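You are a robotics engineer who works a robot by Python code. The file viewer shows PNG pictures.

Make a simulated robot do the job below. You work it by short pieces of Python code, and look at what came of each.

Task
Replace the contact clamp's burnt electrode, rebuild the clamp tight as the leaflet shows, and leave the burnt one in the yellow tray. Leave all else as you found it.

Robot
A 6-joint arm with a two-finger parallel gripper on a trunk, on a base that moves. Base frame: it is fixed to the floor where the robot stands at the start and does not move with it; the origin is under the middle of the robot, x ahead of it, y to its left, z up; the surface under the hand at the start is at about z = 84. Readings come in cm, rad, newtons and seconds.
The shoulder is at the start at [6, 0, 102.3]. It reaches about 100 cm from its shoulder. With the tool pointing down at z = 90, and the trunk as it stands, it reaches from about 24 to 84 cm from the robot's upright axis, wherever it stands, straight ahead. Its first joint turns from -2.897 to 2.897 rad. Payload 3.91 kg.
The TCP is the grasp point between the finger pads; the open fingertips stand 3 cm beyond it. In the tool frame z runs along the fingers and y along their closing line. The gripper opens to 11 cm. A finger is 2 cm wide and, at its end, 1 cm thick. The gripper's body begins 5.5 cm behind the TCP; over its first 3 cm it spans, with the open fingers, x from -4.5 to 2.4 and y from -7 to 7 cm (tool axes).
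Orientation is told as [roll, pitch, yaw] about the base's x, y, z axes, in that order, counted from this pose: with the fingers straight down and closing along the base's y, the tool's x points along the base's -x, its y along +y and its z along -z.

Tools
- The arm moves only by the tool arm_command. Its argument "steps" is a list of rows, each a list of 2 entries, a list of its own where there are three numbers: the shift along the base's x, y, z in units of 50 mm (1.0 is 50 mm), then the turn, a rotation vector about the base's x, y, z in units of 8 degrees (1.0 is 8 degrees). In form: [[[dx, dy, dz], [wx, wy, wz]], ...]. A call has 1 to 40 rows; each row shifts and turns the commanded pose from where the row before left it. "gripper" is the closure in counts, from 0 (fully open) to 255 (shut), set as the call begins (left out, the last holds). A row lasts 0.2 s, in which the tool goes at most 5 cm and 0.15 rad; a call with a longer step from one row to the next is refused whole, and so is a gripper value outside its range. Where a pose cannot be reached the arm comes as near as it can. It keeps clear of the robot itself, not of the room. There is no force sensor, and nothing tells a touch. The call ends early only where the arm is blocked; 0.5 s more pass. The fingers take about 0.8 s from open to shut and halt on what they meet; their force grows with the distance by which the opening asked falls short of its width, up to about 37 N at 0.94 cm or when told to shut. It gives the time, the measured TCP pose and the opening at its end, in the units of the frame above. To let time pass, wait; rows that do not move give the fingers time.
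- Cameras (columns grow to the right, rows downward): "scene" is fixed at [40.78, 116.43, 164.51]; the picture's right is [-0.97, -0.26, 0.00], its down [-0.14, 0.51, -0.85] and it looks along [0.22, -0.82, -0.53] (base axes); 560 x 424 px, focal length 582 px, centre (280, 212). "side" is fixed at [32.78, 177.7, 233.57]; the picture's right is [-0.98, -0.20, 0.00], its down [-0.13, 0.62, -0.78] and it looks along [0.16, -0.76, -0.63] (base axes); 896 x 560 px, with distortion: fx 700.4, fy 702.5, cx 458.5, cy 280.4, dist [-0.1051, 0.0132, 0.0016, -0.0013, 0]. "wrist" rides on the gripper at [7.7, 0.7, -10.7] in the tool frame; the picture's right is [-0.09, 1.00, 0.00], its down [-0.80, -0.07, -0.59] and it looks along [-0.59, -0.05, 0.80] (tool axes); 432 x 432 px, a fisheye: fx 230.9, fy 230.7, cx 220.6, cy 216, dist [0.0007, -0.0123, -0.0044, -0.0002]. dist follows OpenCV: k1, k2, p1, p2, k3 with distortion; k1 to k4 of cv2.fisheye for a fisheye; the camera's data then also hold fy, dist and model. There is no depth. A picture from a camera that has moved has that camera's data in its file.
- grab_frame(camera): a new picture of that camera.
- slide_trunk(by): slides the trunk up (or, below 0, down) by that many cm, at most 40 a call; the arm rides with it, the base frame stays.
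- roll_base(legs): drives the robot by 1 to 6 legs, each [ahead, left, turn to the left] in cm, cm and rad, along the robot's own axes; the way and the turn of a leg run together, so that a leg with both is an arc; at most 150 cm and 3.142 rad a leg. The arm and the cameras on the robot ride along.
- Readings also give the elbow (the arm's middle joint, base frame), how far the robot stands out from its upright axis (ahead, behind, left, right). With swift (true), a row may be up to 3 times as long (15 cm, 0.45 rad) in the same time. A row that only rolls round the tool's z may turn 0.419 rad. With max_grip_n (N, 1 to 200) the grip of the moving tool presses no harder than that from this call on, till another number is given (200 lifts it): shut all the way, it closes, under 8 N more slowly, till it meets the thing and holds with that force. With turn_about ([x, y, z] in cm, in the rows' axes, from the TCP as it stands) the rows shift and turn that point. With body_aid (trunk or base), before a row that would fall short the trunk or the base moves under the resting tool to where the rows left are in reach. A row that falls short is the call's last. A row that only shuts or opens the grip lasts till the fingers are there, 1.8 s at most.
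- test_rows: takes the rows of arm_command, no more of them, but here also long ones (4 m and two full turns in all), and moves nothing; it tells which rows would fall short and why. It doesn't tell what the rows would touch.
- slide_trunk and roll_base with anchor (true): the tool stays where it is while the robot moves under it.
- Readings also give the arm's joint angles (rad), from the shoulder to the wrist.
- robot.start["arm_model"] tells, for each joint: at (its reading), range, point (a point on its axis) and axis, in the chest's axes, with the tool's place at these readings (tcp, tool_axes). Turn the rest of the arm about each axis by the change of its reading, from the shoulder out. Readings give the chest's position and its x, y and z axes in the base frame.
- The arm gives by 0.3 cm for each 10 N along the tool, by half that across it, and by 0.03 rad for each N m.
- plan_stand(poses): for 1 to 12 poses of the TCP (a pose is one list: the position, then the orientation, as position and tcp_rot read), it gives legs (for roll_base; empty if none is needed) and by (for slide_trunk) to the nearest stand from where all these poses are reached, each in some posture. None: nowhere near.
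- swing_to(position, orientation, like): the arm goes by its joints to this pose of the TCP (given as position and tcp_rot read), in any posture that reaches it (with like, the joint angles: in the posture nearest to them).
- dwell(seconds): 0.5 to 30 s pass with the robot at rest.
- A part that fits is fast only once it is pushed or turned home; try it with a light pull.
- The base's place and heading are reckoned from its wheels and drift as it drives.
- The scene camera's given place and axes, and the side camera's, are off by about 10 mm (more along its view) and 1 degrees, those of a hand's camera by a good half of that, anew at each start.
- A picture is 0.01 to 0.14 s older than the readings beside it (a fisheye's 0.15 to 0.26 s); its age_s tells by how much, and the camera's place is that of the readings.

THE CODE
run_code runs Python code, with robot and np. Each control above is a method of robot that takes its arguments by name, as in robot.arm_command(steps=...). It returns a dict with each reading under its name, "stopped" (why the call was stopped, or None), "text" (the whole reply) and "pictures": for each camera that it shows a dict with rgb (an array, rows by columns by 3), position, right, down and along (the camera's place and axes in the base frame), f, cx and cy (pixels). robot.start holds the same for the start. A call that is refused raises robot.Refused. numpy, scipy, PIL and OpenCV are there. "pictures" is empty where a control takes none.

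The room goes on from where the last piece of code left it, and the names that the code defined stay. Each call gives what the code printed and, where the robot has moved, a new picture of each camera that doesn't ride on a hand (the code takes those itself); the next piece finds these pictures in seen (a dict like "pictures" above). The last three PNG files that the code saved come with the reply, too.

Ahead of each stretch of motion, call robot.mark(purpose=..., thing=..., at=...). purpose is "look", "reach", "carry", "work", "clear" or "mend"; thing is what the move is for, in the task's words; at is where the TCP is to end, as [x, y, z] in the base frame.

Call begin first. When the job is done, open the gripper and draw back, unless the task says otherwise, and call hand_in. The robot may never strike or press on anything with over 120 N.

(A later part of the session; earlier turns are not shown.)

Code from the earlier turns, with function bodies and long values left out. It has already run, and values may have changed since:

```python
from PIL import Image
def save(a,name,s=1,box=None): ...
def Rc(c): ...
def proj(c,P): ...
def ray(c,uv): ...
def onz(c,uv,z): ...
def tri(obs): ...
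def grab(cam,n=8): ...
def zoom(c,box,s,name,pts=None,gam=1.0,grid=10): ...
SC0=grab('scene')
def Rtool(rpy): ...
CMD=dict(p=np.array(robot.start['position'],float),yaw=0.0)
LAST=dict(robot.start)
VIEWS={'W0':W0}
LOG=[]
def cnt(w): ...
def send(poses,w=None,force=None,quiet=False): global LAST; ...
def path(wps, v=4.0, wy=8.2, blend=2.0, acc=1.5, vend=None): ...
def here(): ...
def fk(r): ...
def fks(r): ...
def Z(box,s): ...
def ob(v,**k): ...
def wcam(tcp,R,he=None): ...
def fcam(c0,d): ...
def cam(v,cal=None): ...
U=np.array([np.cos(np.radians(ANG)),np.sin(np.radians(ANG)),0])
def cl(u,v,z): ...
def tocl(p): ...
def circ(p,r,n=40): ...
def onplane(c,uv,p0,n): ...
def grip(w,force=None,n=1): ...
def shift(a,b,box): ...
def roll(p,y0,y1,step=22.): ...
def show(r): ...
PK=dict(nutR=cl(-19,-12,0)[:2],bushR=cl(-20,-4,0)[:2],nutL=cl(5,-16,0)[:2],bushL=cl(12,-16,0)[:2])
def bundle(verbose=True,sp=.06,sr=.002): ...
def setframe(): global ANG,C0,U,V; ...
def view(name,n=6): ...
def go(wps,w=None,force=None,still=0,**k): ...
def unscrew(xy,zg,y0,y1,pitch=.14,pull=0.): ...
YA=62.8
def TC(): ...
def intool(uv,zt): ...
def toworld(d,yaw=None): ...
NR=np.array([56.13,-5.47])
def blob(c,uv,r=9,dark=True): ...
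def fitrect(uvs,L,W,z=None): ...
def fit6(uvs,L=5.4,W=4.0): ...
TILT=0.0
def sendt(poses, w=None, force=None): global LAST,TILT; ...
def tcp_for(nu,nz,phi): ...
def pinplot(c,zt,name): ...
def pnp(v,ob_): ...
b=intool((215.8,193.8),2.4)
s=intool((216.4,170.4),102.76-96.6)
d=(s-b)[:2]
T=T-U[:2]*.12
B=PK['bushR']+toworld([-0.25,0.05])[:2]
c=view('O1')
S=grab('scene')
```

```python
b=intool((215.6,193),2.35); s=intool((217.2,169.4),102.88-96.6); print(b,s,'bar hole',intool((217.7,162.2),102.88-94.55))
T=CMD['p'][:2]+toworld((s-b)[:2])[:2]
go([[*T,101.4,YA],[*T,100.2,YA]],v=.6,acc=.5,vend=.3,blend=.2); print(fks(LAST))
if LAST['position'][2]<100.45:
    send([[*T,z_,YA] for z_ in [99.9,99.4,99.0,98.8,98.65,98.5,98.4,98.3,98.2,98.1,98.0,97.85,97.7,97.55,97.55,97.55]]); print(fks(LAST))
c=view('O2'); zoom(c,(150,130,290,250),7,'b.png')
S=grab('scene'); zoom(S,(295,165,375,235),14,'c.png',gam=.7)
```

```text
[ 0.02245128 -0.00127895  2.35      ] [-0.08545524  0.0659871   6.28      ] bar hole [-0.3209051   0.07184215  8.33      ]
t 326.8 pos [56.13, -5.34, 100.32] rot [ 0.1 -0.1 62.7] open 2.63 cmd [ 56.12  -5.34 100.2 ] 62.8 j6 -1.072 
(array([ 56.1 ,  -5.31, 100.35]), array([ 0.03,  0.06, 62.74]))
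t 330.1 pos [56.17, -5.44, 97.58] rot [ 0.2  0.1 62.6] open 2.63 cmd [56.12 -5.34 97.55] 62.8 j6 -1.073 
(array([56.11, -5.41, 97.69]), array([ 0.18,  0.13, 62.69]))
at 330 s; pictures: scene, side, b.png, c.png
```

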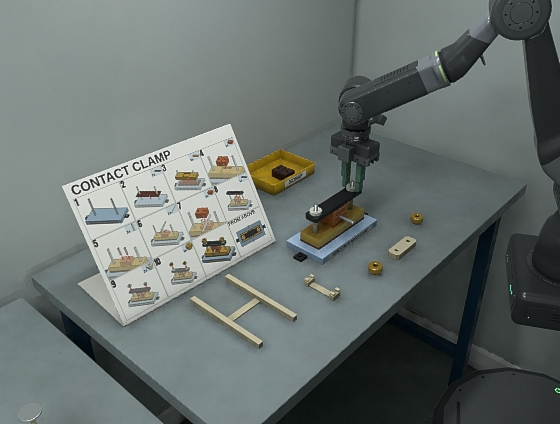

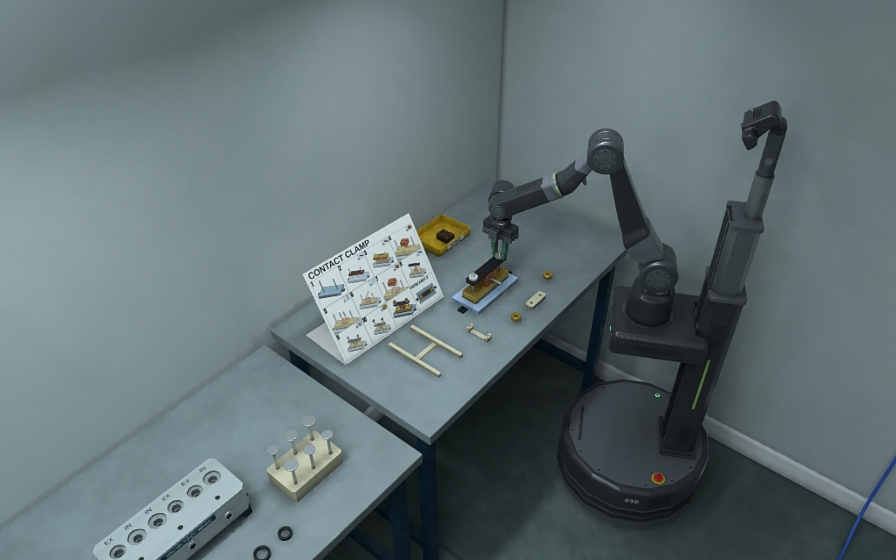

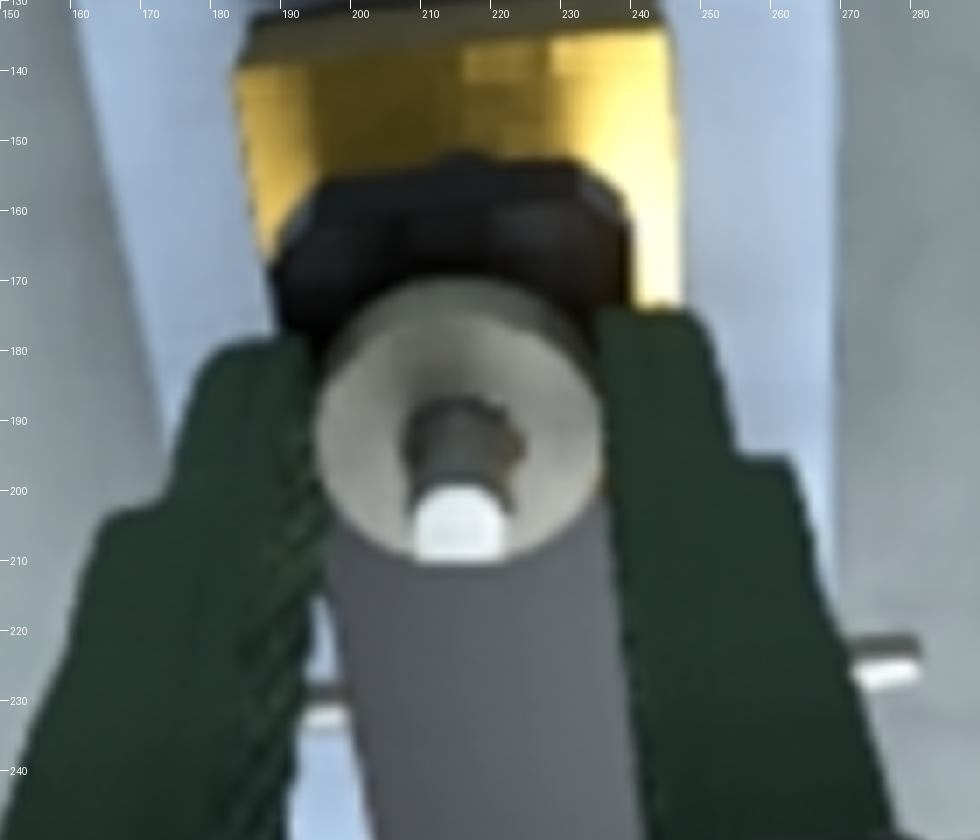

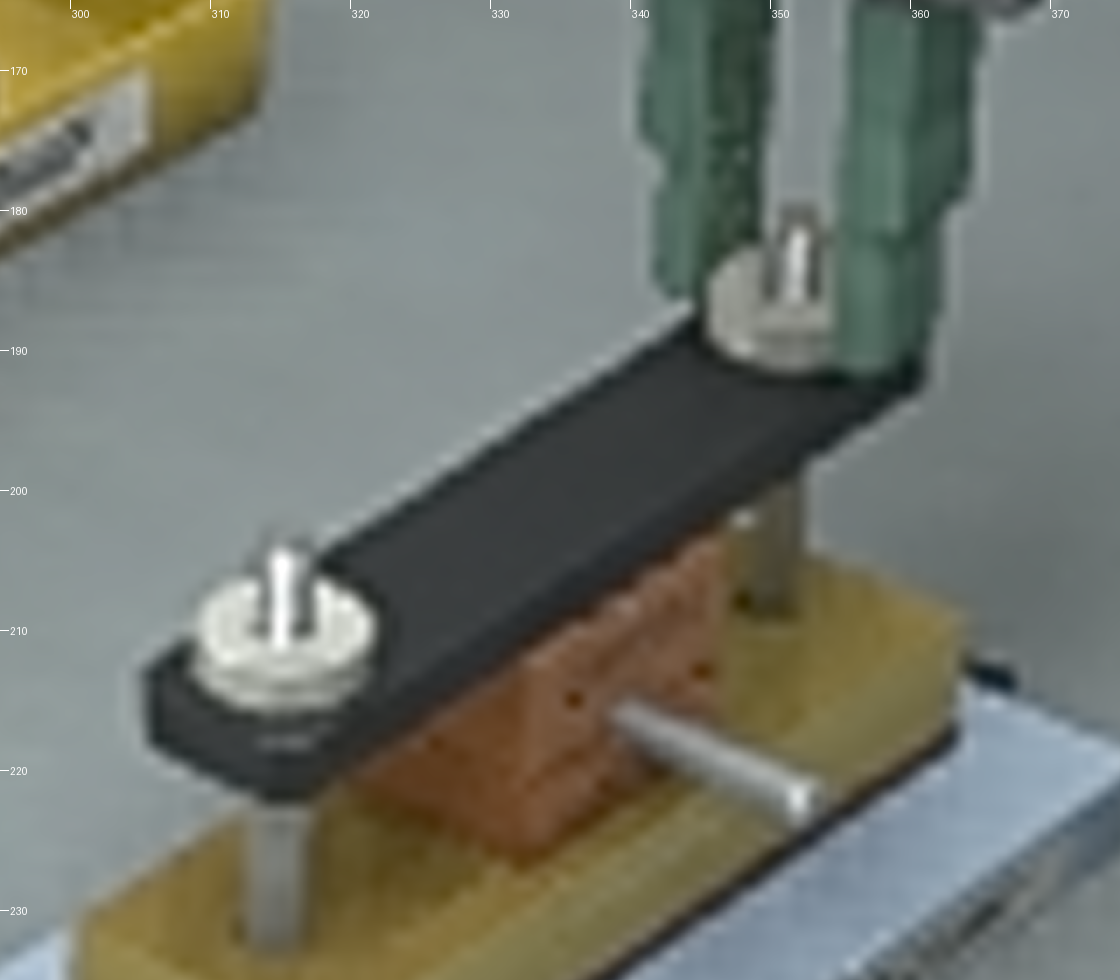

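```python
print(CMD, T, TILT)
print({k:v for k,v in LAST.items() if k not in('pictures',)})
S=grab('scene')
zoom(S,(295,165,375,235),14,'a.png')
W=view('now')
zoom(W,(0,0,432,432),2,'b.png')
```

```text
{'p': array([56.11949632, -5.34327901, 97.55      ]), 'yaw': 62.8} [56.11949632 -5.34327901] 0
{'stopped': None, 'text': "t: 330.1\nposition: [56.17, -5.44, 97.58]\ntcp_rot: [0.003, 0.002, 1.093]\nopening: 2.63\njoint angles: [-0.021, 0.623, 0.0, 1.457, 0.0, 1.065, -1.073]\nelbow: [27.06, 0.54, 140.17]\njoints allow a turn about the tool's z of: [4.014, -1.92]\ntrunk travel left (down, up): [-43.8, 10.2]\nrobot x, y, heading: [-0.33, 0.35, 0.0]\nstands out: [62.3, 28.0, 28.0, 28.0]\nchest position: [0.09, -0.04, 102.27]\nchest axes: [[1.0, 0.0, -0.0009], [0.0, 1.0, 0.0003], [0.0009, -0.0003, 1.0]]", 't': 330.1, 'position': [56.17, -5.44, 97.58], 'tcp_rot': [0.003, 0.002, 1.093], 'opening': 2.63, 'joint angles': [-0.021, 0.623, 0.0, 1.457, 0.0, 1.065, -1.073], 'elbow': [27.06, 0.54, 140.17], "joints allow a turn about the tool's z of": [4.014, -1.92], 'trunk travel left (down, up)': [-43.8, 10.2], 'robot x, y, heading': [-0.33, 0.35, 0.0], 'stands out': [62.3, 28.0, 28.0, 28.0], 'chest position': [0.09, -0.04, 102.27], 'chest axes': [[1.0, 0.0, -0.0009], [0.0, 1.0, 0.0003], [0.0009, -0.0003, 1.0]]}
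at 330 s; pictures: a.png, b.png
```

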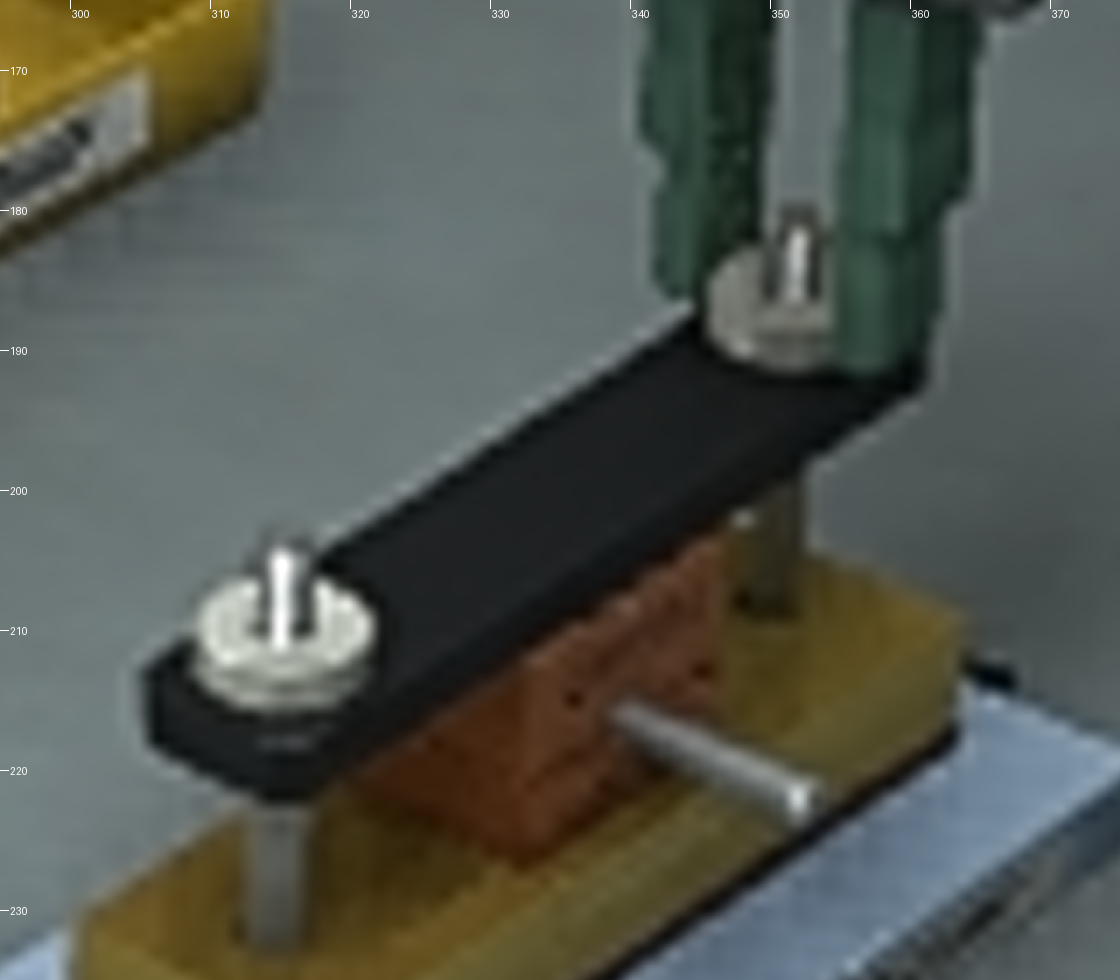

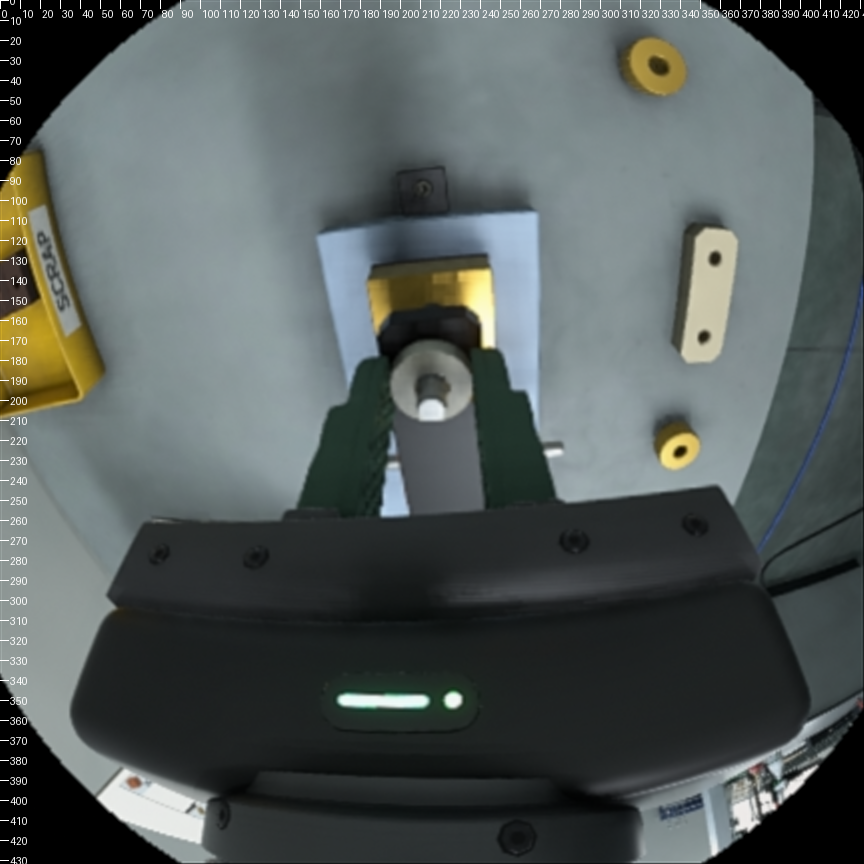

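```python
robot.mark(purpose='carry',thing='white bush',at=[56.12,-5.34,97.25])
send([[*T,97.45,62.8],[*T,97.35,62.8],[*T,97.25,62.8],[*T,97.25,62.8]])
S=grab('scene')
a=zoom(S,(295,165,375,245),9,None,gam=.7); b=zoom(SC0,(295,165,375,245),9,None,gam=.7)
im=Image.new('RGB',(a.width*2,a.height)); im.paste(a,(0,0)); im.paste(b,(a.width,0)); im.save('a.png')
W=view('now')
zoom(W,(150,120,290,260),6,'b.png',gam=.7)
```

```text
t 331.0 pos [56.11, -5.48, 97.5] rot [ 0.2  0.2 62.6] open 2.63 cmd [56.12 -5.34 97.25] 62.8 j6 -1.073
at 331 s; pictures: scene, side, a.png, b.png
```

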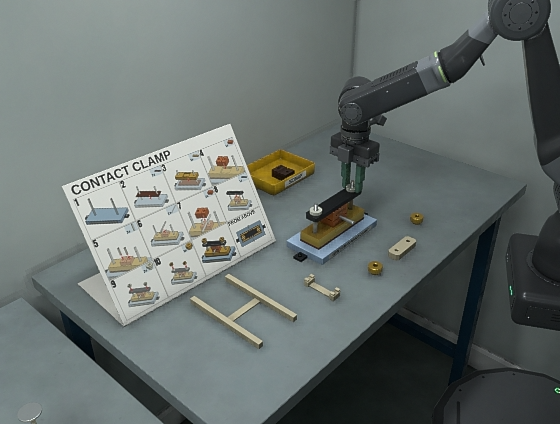

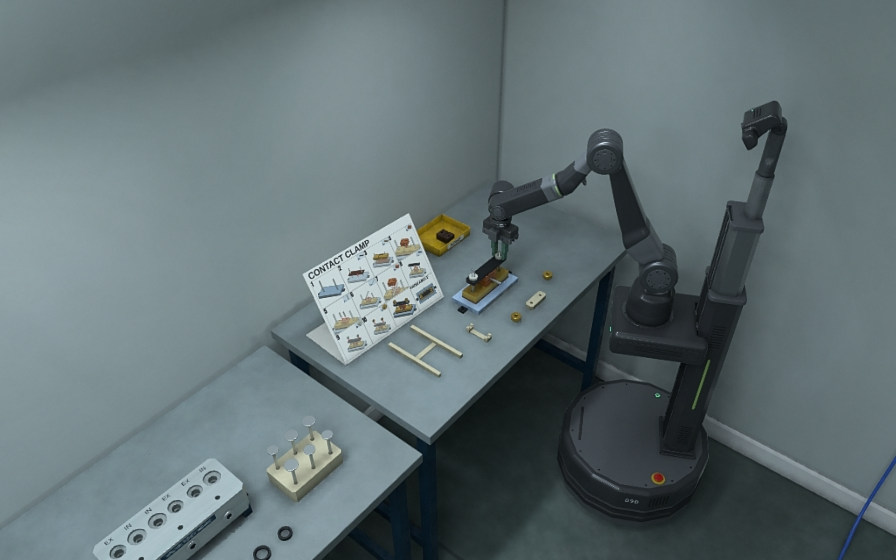

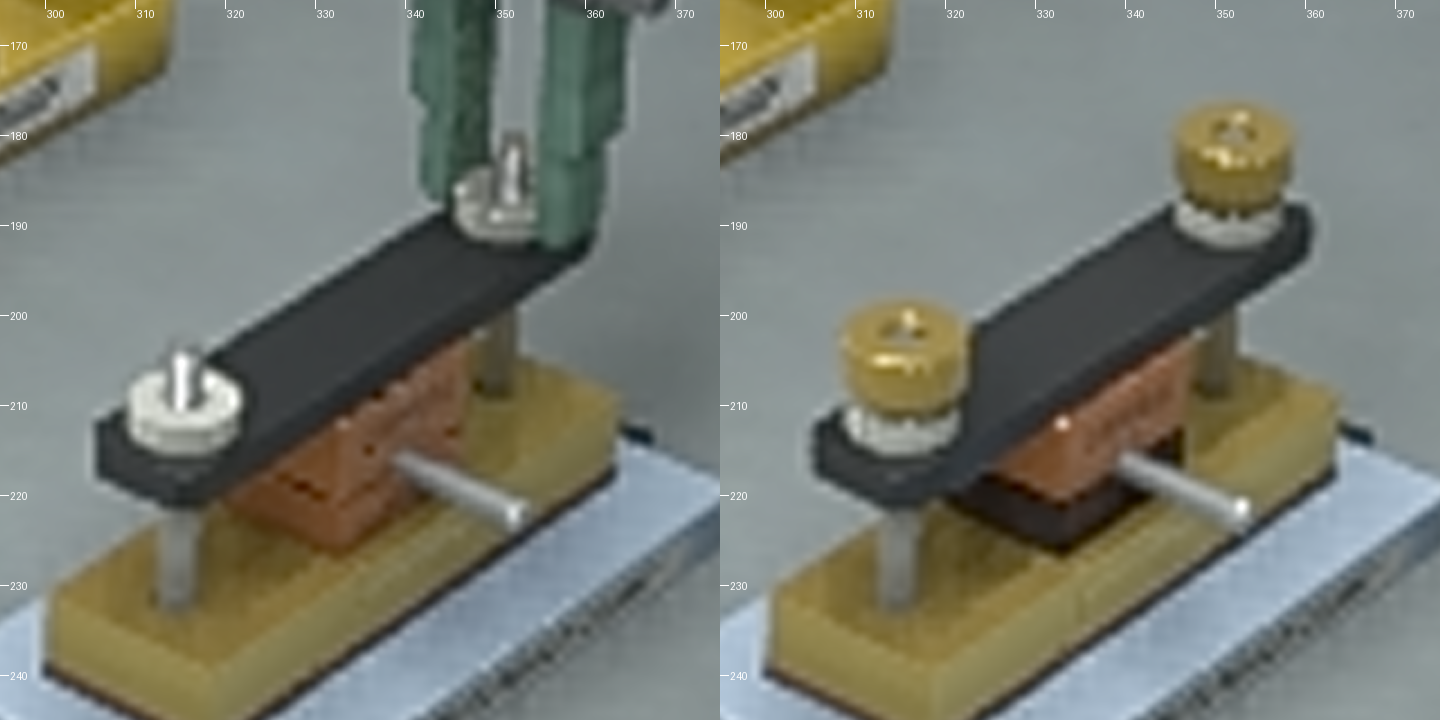

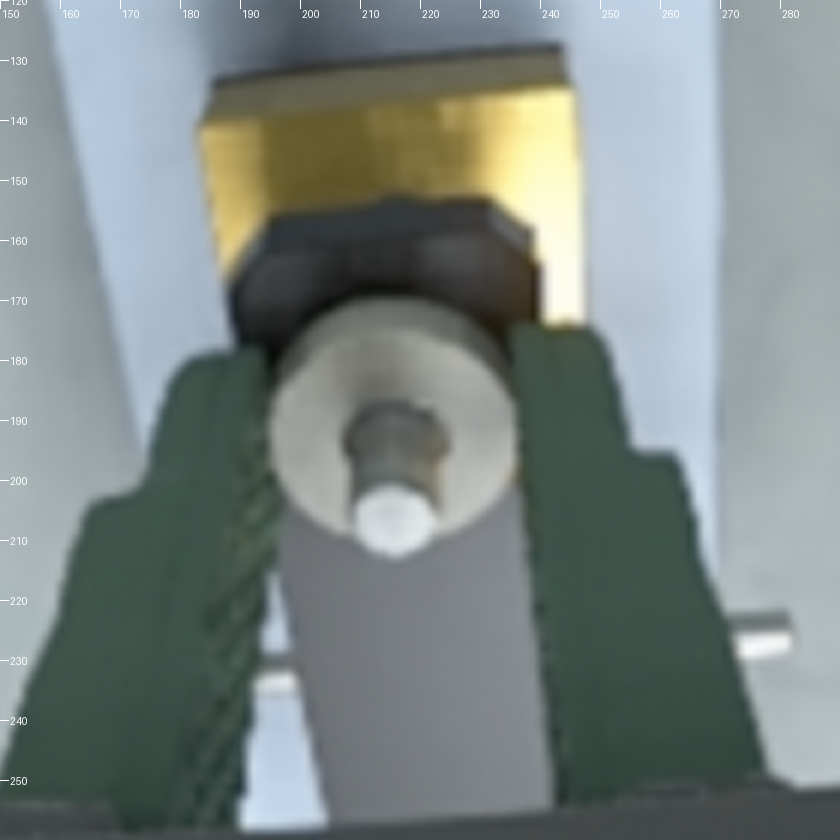

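```python
robot.mark(purpose='clear',thing='white bush',at=[56.12,-5.34,101.5])
grip(4.5)
P=np.array(PK['nutR'][:2])
robot.mark(purpose='reach',thing='brass knurled nut',at=[*P,87.2])
go([[*T,102,62.8],[*P,100,100],[*P,90.5,100]],w=5.0,still=3)
W=view('nR1')
S=grab('scene')
a=zoom(S,(295,165,375,245),9,None,gam=.7); b=zoom(SC0,(295,165,375,245),9,None,gam=.7)
im=Image.new('RGB',(a.width*2,a.height)); im.paste(a,(0,0)); im.paste(b,(a.width,0)); im.save('a.png')
zoom(W,(150,110,290,250),6,'b.png',gam=.8,pts=proj(TC(),circ([0,0,90.5-85.9],1.55)))
```

```text
t 331.8 pos [56.38, -5.44, 97.31] rot [ 0.  -0.1 62.6] open 4.48 cmd [56.12 -5.34 97.25] 62.8 j6 -1.075 
t 334.7 pos [40.21, -10.75, 90.61] rot [ 0.  -0.1 99.9] open 5.02 cmd [ 39.96 -10.62  90.5 ] 100.0 j6 -1.866
at 335 s; pictures: scene, side, a.png, b.png
```

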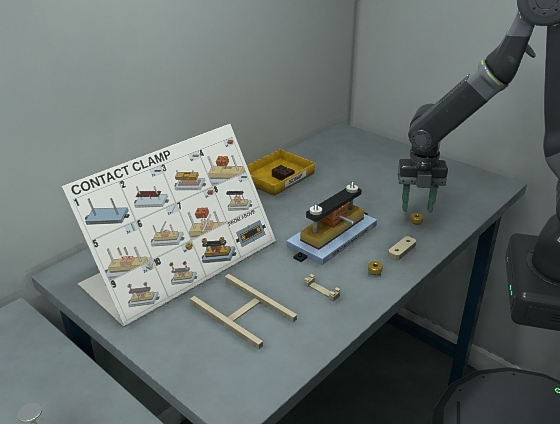

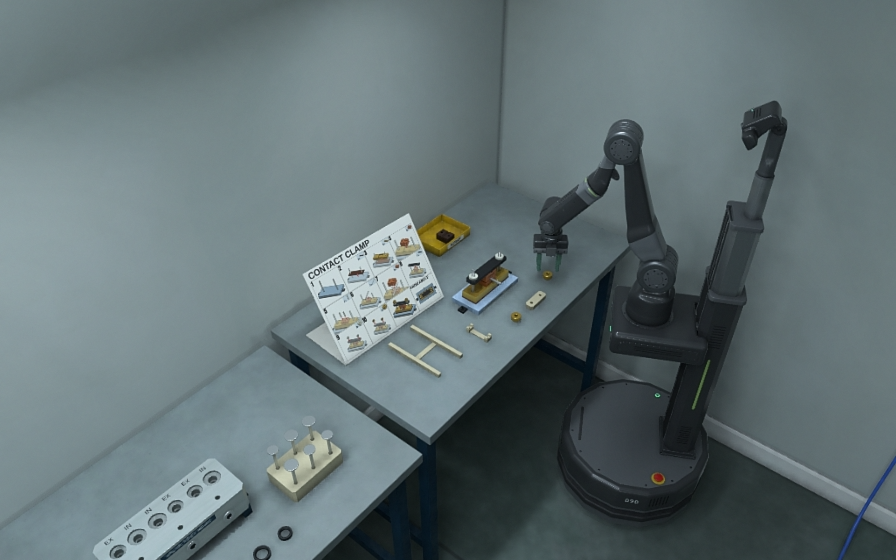

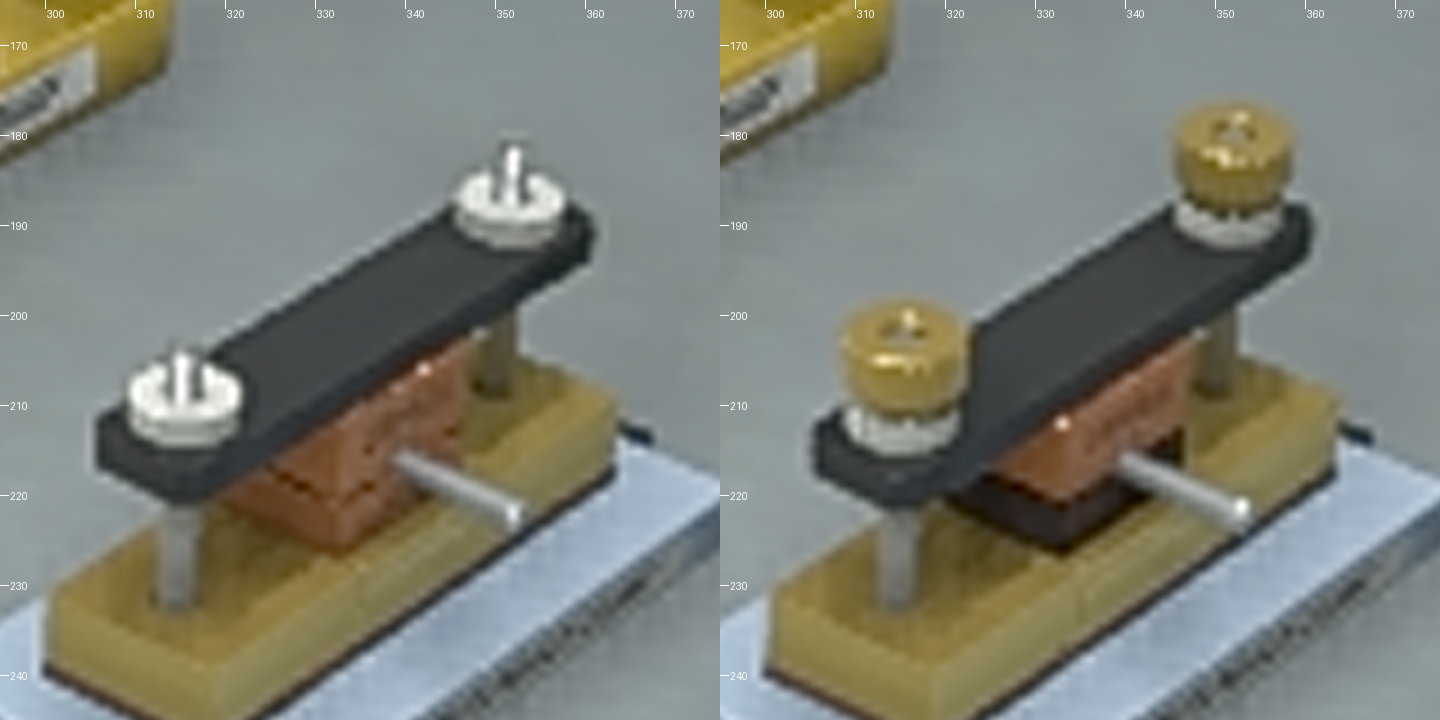

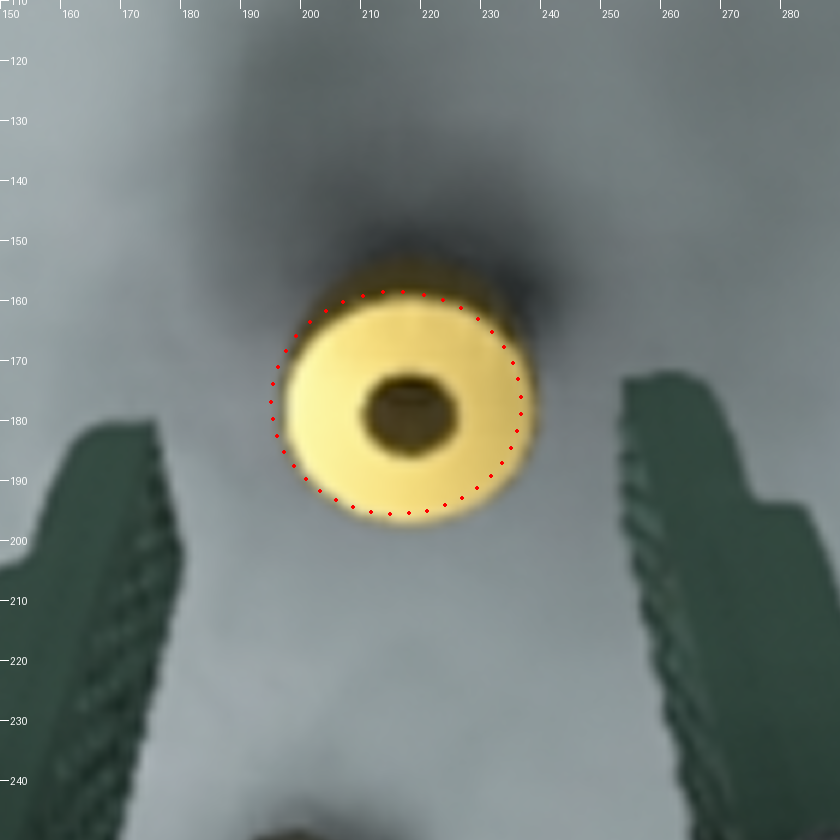

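```python
cc=proj(TC(),circ([0,0,4.6],1.55)); c0=(cc.min(0)+cc.max(0))/2
d=intool([218.3,178.1],4.6)-intool(c0,4.6); print(c0,d,toworld(d))
P2=P+toworld(d)[:2]
robot.mark(purpose='reach',thing='brass knurled nut',at=[*P2,87.2])
go([[*P2,89,100],[*P2,87.2,100]],v=2)
grip(0,force=200)
send([here()]*2,quiet=True)
W=view('nR2')
a=zoom(W,(165,150,265,250),7,None,gam=.8,pts=proj(TC(),circ([0,0,1.3],1.55)))
b=zoom(VIEWS['W5'],(165,150,265,250),7,None,gam=.8,pts=proj(TC(),circ([0,0,1.3],1.55)))
im=Image.new('RGB',(a.width*2,a.height)); im.paste(a,(0,0)); im.paste(b,(a.width,0)); im.save('a.png')
for l in LOG[:45]: print(np.round(l[0],2),round(l[1],1),l[2],np.round(np.degrees(l[3]),1),l[4])
```

```text
[216.03842713 177.13366699] [-0.09691156  0.15878985  0.        ] [-0.17320599  0.06786569  0.        ]
t 335.7 pos [39.88, -10.79, 87.35] rot [ 0.  -0.1 99.9] open 5.02 cmd [ 39.79 -10.55  87.2 ] 100.0 j6 -1.866 
t 336.8 pos [39.85, -10.8, 87.34] rot [ 0.1 -0.1 99.9] open 3.14 cmd [ 39.79 -10.55  87.2 ] 100.0 j6 -1.866 
[ 48.  -16.5 107. ] -60.0 [47.96, -16.34, 107.14] [ -0.1   0.2 -59.6] 11.01
[ 54.   -8.3 106. ] -120.0 [54.02, -8.04, 105.99] [  -0.2   -0.3 -120.1] 11.01
[ 55.3  -6.3 102.5] -172.0 [55.27, -6.22, 102.62] [  -0.2   -0.1 -172.1] 5.97
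[56.13 -5.52 98.  ] -169.0 [56.22, -5.44, 97.93] [  -0.2   -0.3 -169.4] 4.97
[56.13 -5.52 98.  ] -169.0 [56.22, -5.43, 97.93] [   0.1    0.1 -168.9] 3.08
[56.13 -5.52 98.2 ] 170.0 [56.23, -5.54, 98.15] [  0.1  -0.2 169.8] 3.05
[56.13 -5.52 98.5 ] 170.0 [56.23, -5.54, 98.15] [  0.1  -0.2 169.8] 3.05
[56.13 -5.52 98.5 ] 170.0 [56.1, -5.58, 98.57] [  0.1  -0.1 169.8] 4.17
[56.13 -5.52 98.2 ] -169.0 [56.3, -5.35, 98.2] [  -0.2   -0.2 -169.2] 4.17
[56.13 -5.52 98.2 ] -169.0 [56.09, -5.38, 98.23] [   0.1    0.  -169. ] 3.11
[56.13 -5.52 98.7 ] 170.0 [56.08, -5.43, 98.31] [  0.1  -0.2 170.1] 3.07
[56.13 -5.52 98.7 ] 170.0 [56.2, -5.44, 98.69] [  0.2  -0.2 170.1] 4.17
[56.13 -5.52 98.28] -169.0 [56.21, -5.52, 98.34] [   0.    -0.2 -169.1] 4.17
[56.13 -5.52 98.28] -169.0 [56.22, -5.55, 98.33] [  -0.1   -0.3 -169.1] 3.11
[56.13 -5.52 98.77] 170.0 [56.19, -5.6, 98.35] [ -0.1  -0.2 169.9] 3.11
[56.13 -5.52 98.77] 170.0 [56.07, -5.39, 98.87] [ -0.1  -0.2 169.9] 4.21
[56.13 -5.52 98.42] -169.0 [56.13, -5.56, 98.5] [  -0.3   -0.1 -169.1] 4.21
[56.13 -5.52 98.42] -169.0 [56.1, -5.51, 98.46] [   0.1   -0.2 -169.1] 3.04
[56.13 -5.52 98.91] 170.0 [56.09, -5.54, 98.5] [ -0.1  -0.1 170.1] 3.06
[56.13 -5.52 98.91] 170.0 [56.2, -5.55, 99.0] [  0.1  -0.1 169.9] 4.13
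[56.13 -5.52 98.56] -169.0 [56.2, -5.59, 98.55] [  -0.1   -0.1 -169.2] 4.13
[56.13 -5.52 98.56] -169.0 [56.24, -5.58, 98.56] [  -0.1   -0.2 -169.2] 3.07
[56.13 -5.52 99.05] 170.0 [56.11, -5.55, 99.04] [  0.    0.2 170.1] 3.07
[ 39.96 -10.62  90.  ] -10.0 [39.89, -10.52, 90.05] [ -0.2   0.1 -10.3] 3.07
[ 39.96 -10.62  87.15] -10.0 [39.97, -10.81, 87.25] [ -0.2   0.1 -10.3] 3.07
[ 39.96 -10.62  87.15] -10.0 [39.96, -10.5, 87.07] [ -0.2   0.2 -10.2] 4.99
[ 62.4    6.96 102.5 ] -155.0 [62.48, 6.96, 102.35] [   0.4    0.2 -154.7] 4.99
[62.45  6.98 98.05] -155.0 [62.54, 7.0, 97.92] [  -0.1    0.  -155.2] 4.6
[62.45  6.98 98.05] -155.0 [62.56, 6.99, 97.94] [  -0.1    0.  -155.2] 3.08
[62.45  6.98 98.19] 182.0 [62.52, 7.03, 98.06] [  -0.2   -0.1 -178. ] 3.08
[62.45  6.98 98.19] 182.0 [62.54, 7.06, 98.09] [  -0.2   -0.1 -178. ] 4.2
[62.45  6.98 98.19] -155.0 [62.53, 6.96, 98.11] [  -0.1   -0.2 -155.1] 4.2
[62.45  6.98 98.19] -155.0 [62.56, 6.94, 98.13] [  -0.1   -0.3 -155.2] 3.05
[62.45  6.98 98.33] 182.0 [62.42, 6.88, 98.38] [  -0.1   -0.2 -178. ] 3.05
[62.45  6.98 98.33] 182.0 [62.56, 6.91, 98.28] [  -0.1   -0.3 -178. ] 4.13
[62.45  6.98 98.33] -155.0 [62.55, 6.87, 98.33] [  -0.1   -0.2 -155. ] 4.13
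[62.45  6.98 98.33] -155.0 [62.46, 6.85, 98.28] [  -0.1   -0.2 -155. ] 3.11
[62.45  6.98 98.47] 182.0 [62.41, 6.95, 98.43] [  -0.1   -0.1 -178.1] 3.11
[62.45  6.98 98.47] 182.0 [62.58, 6.93, 98.37] [  -0.1   -0.1 -178.1] 4.21
[62.45  6.98 98.47] -155.0 [62.48, 6.88, 98.45] [  -0.1   -0.1 -154.8] 4.21
[62.45  6.98 98.47] -155.0 [62.47, 6.87, 98.47] [  -0.2    0.1 -155. ] 3.11
[62.45  6.98 98.96] 182.0 [62.49, 6.87, 98.6] [  -0.1    0.  -178.1] 3.11
[62.45  6.98 98.96] 182.0 [62.5, 6.88, 98.98] [  -0.1    0.  -178.1] 4.22
[62.45  6.98 98.61] -155.0 [62.42, 6.96, 98.61] [  -0.1   -0.1 -155.1] 4.22
[62.45  6.98 98.61] -155.0 [62.5, 6.96, 98.54] [  -0.1   -0.2 -155.1] 3.11
at 337 s; pictures: scene, side, a.png
```

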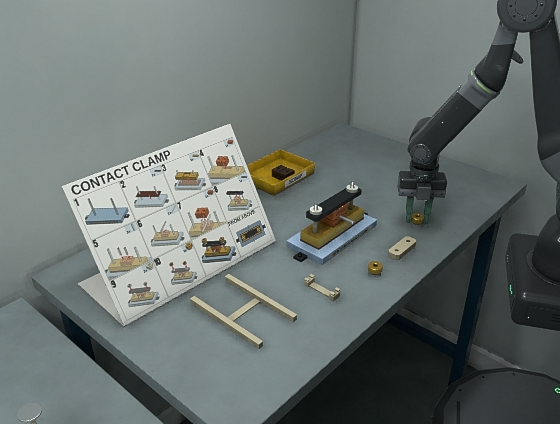

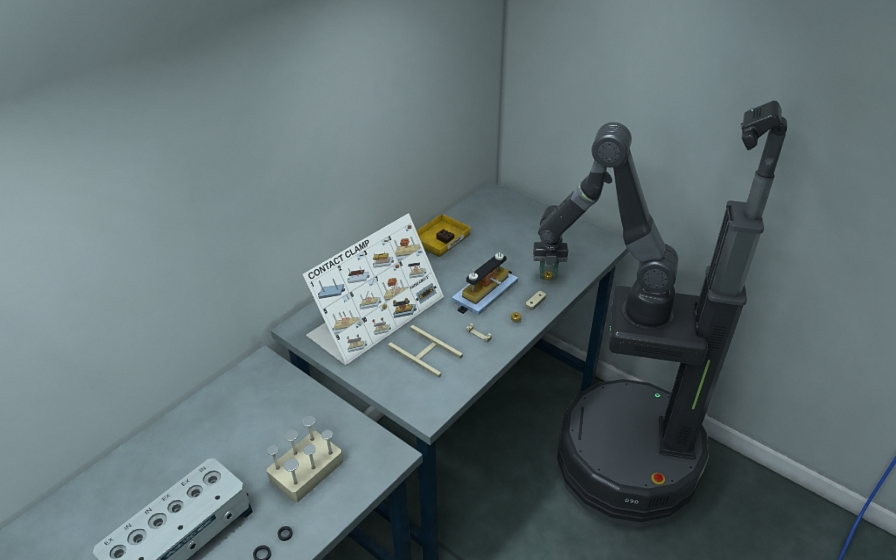

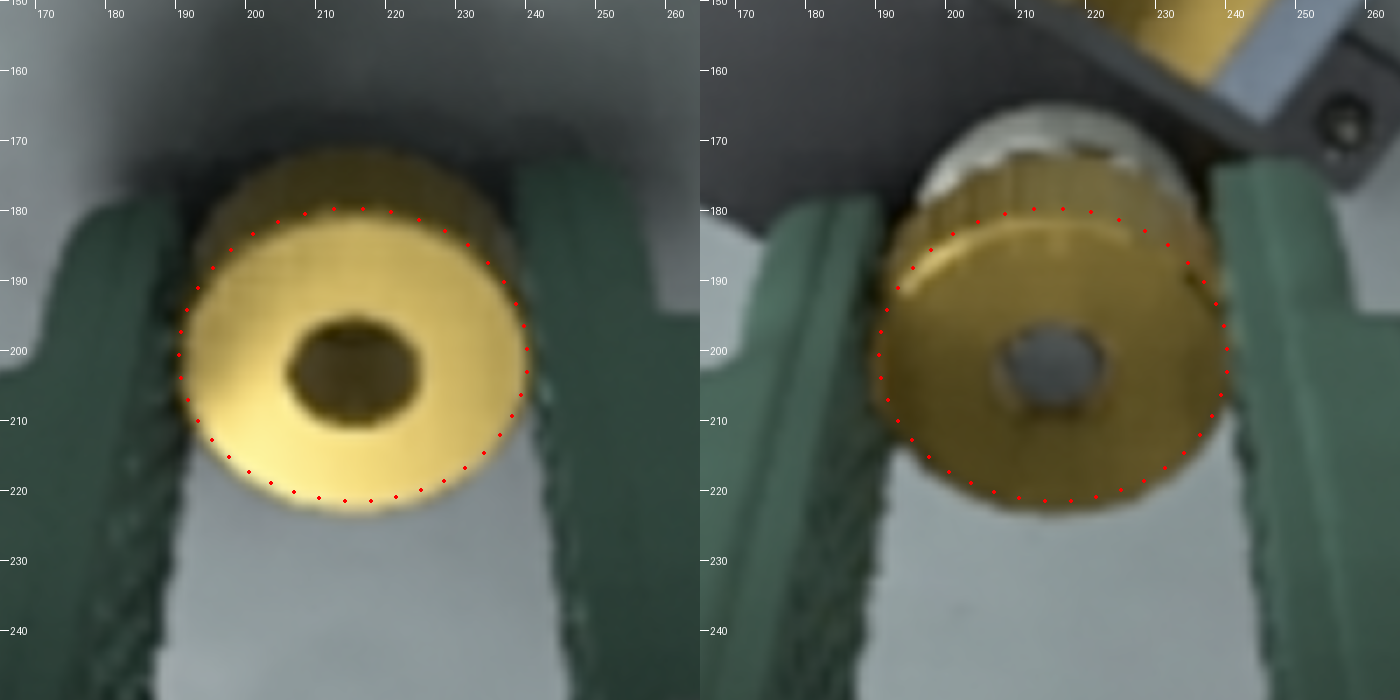

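```python
T=np.array([56.15,-5.50])
robot.mark(purpose='carry',thing='brass knurled nut',at=[*T,98.7])
go([[*P2,94,108],[51.5,-7,105,160],[*T,105,170],[*T,103.0,170]],still=3)
W=view('nR3')
zt=103.0-96.6
zoom(W,(175,140,255,220),11,'a.png',gam=.8,pts=proj(TC(),circ([0,0,zt],.45)))
```

```text
t 340.6 pos [56.36, -5.61, 102.99] rot [  0.2  -0.1 169.8] open 3.14 cmd [ 56.15  -5.5  103.  ] 170.0 j6 -2.943
at 341 s; pictures: scene, side, a.png
```

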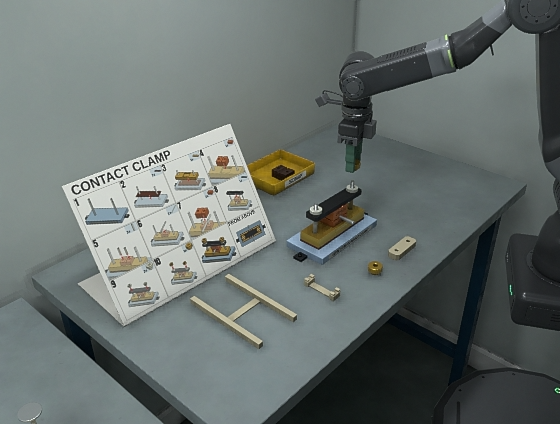

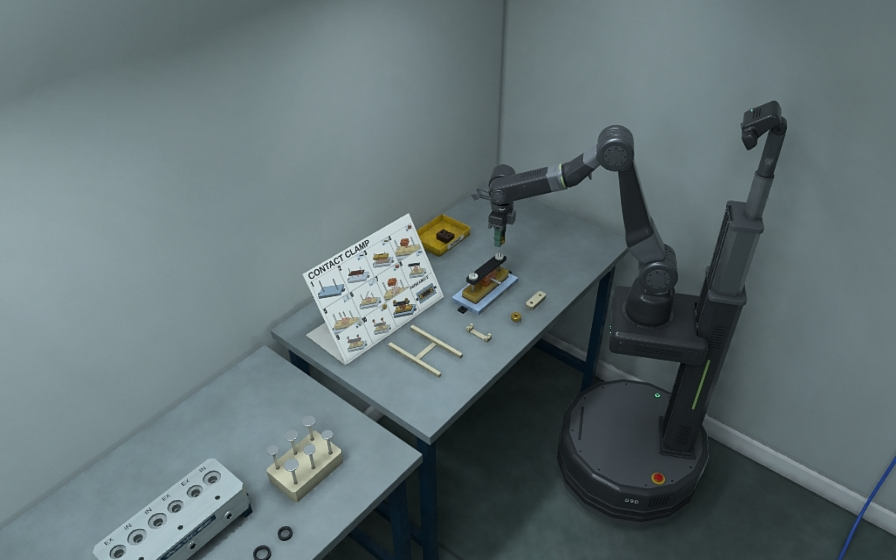

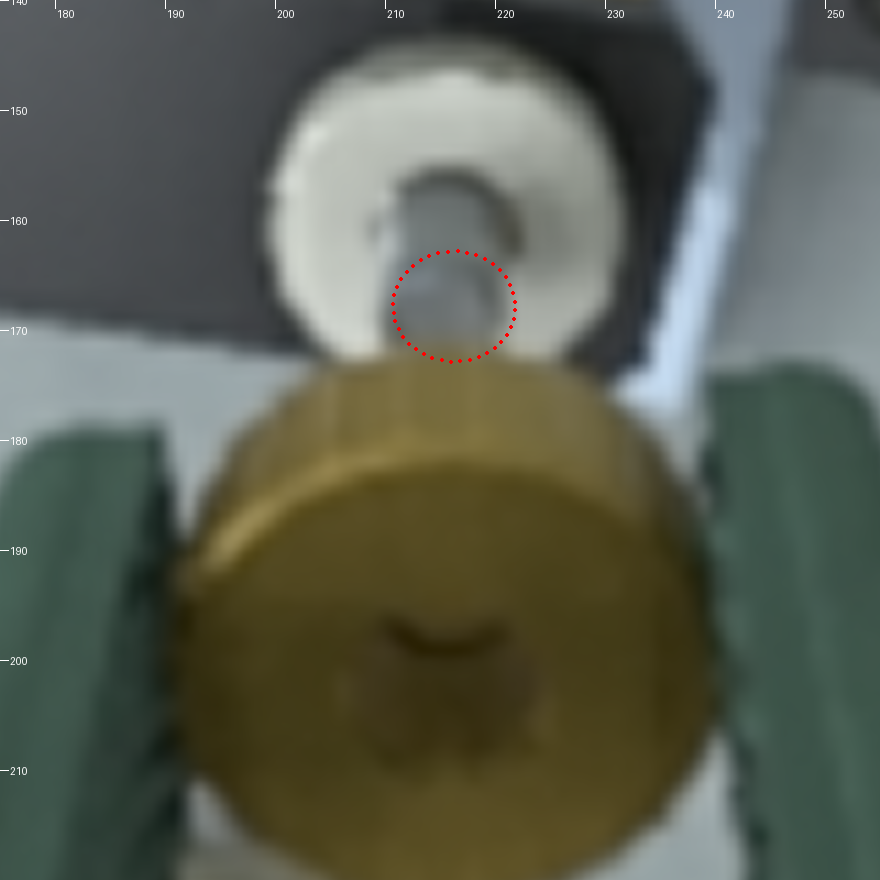

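```python
for z,r in [(6.4,.45),(8.15,1.35),(1.3,1.55),(1.2,1.55),(1.3,.57)]:
    cc=proj(TC(),circ([0,0,z],r)); print(z,r,cc.min(0),cc.max(0))
print(intool([215.2,168.3],6.4),intool([215.6,160.7],8.15),intool([215.5,203.1],1.3),intool([215.5,203.1],1.2))
print(fks(LAST))
zoom(W,(190,138,240,188),18,'a.png',gam=1.3,pts=np.r_[proj(TC(),circ([0,-.08,zt],.45)),proj(TC(),circ([0,-.08,8.15],1.35))])
```

```text
6.4 0.45 [210.74714383 162.85407233] [221.8364995  172.87056005]
8.15 1.35 [201.14450933 145.35133503] [231.85654402 173.44922731]
1.3 1.55 [190.58515703 179.78897931] [240.34285341 221.59834618]
1.2 1.55 [190.42078295 180.57508241] [240.46704661 222.52918996]
1.3 0.57 [206.2854713  194.06192141] [224.59847    209.42837619]
[-0.02583736 -0.09186412  6.4       ] [-0.08271961 -0.08877539  8.15      ] [-0.08822621 -0.00620504  1.3       ] [-0.02340409  0.00199477  1.2       ]
(array([ 56.32,  -5.5 , 103.07]), array([  0.22,  -0.08, 169.78]))
at 341 s; pictures: a.png
```

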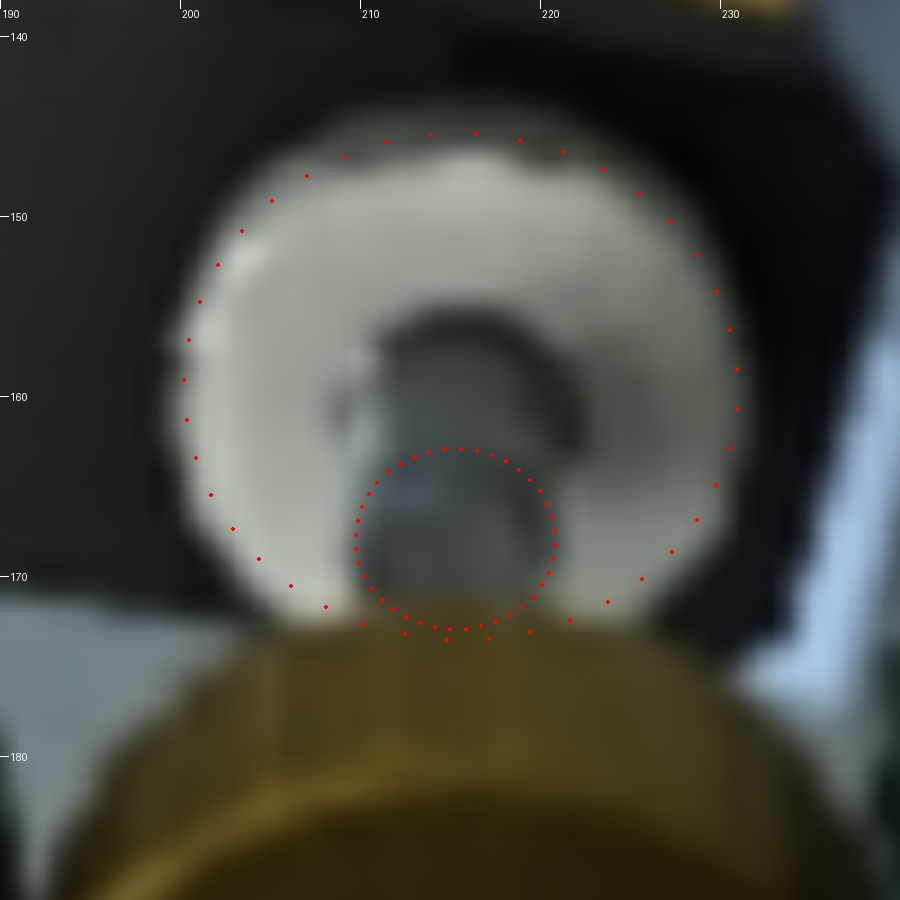

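```python
T=T+toworld([0,-.08])[:2]; print(T)
go([[*T,101,170],[*T,100.1,170]],v=2)
send([[*T,z,170] for z in (99.8,99.5,99.2,98.9,98.7,98.6,98.6,98.6)])
W=view('nR4')
a=zoom(W,(165,150,265,250),7,None,gam=.8,pts=proj(TC(),circ([0,0,1.3],1.55)))
b=zoom(VIEWS['W5'],(165,150,265,250),7,None,gam=.8,pts=proj(TC(),circ([0,0,1.3],1.55)))
im=Image.new('RGB',(a.width*2,a.height)); im.paste(a,(0,0)); im.paste(b,(a.width,0)); im.save('a.png')
S=grab('scene')
def cmpS(S,name='b.png'):
    a=zoom(S,(295,165,375,245),9,None,gam=.7); b=zoom(SC0,(295,165,375,245),9,None,gam=.7)
    im=Image.new('RGB',(a.width*2,a.height)); im.paste(a,(0,0)); im.paste(b,(a.width,0)); im.save(name)
cmpS(S); print(fks(LAST))
```

```text
[56.16389185 -5.42121538]
t 341.7 pos [56.25, -5.45, 100.08] rot [  0.2  -0.1 169.8] open 3.14 cmd [ 56.16  -5.42 100.1 ] 170.0 j6 -2.939 
t 343.4 pos [56.2, -5.38, 98.86] rot [  0.3  -0.1 169.8] open 3.13 cmd [56.16 -5.42 98.6 ] 170.0 j6 -2.939 
(array([56.3 , -5.43, 98.84]), array([  0.33,  -0.08, 169.73]))
at 343 s; pictures: scene, side, a.png, b.png
```

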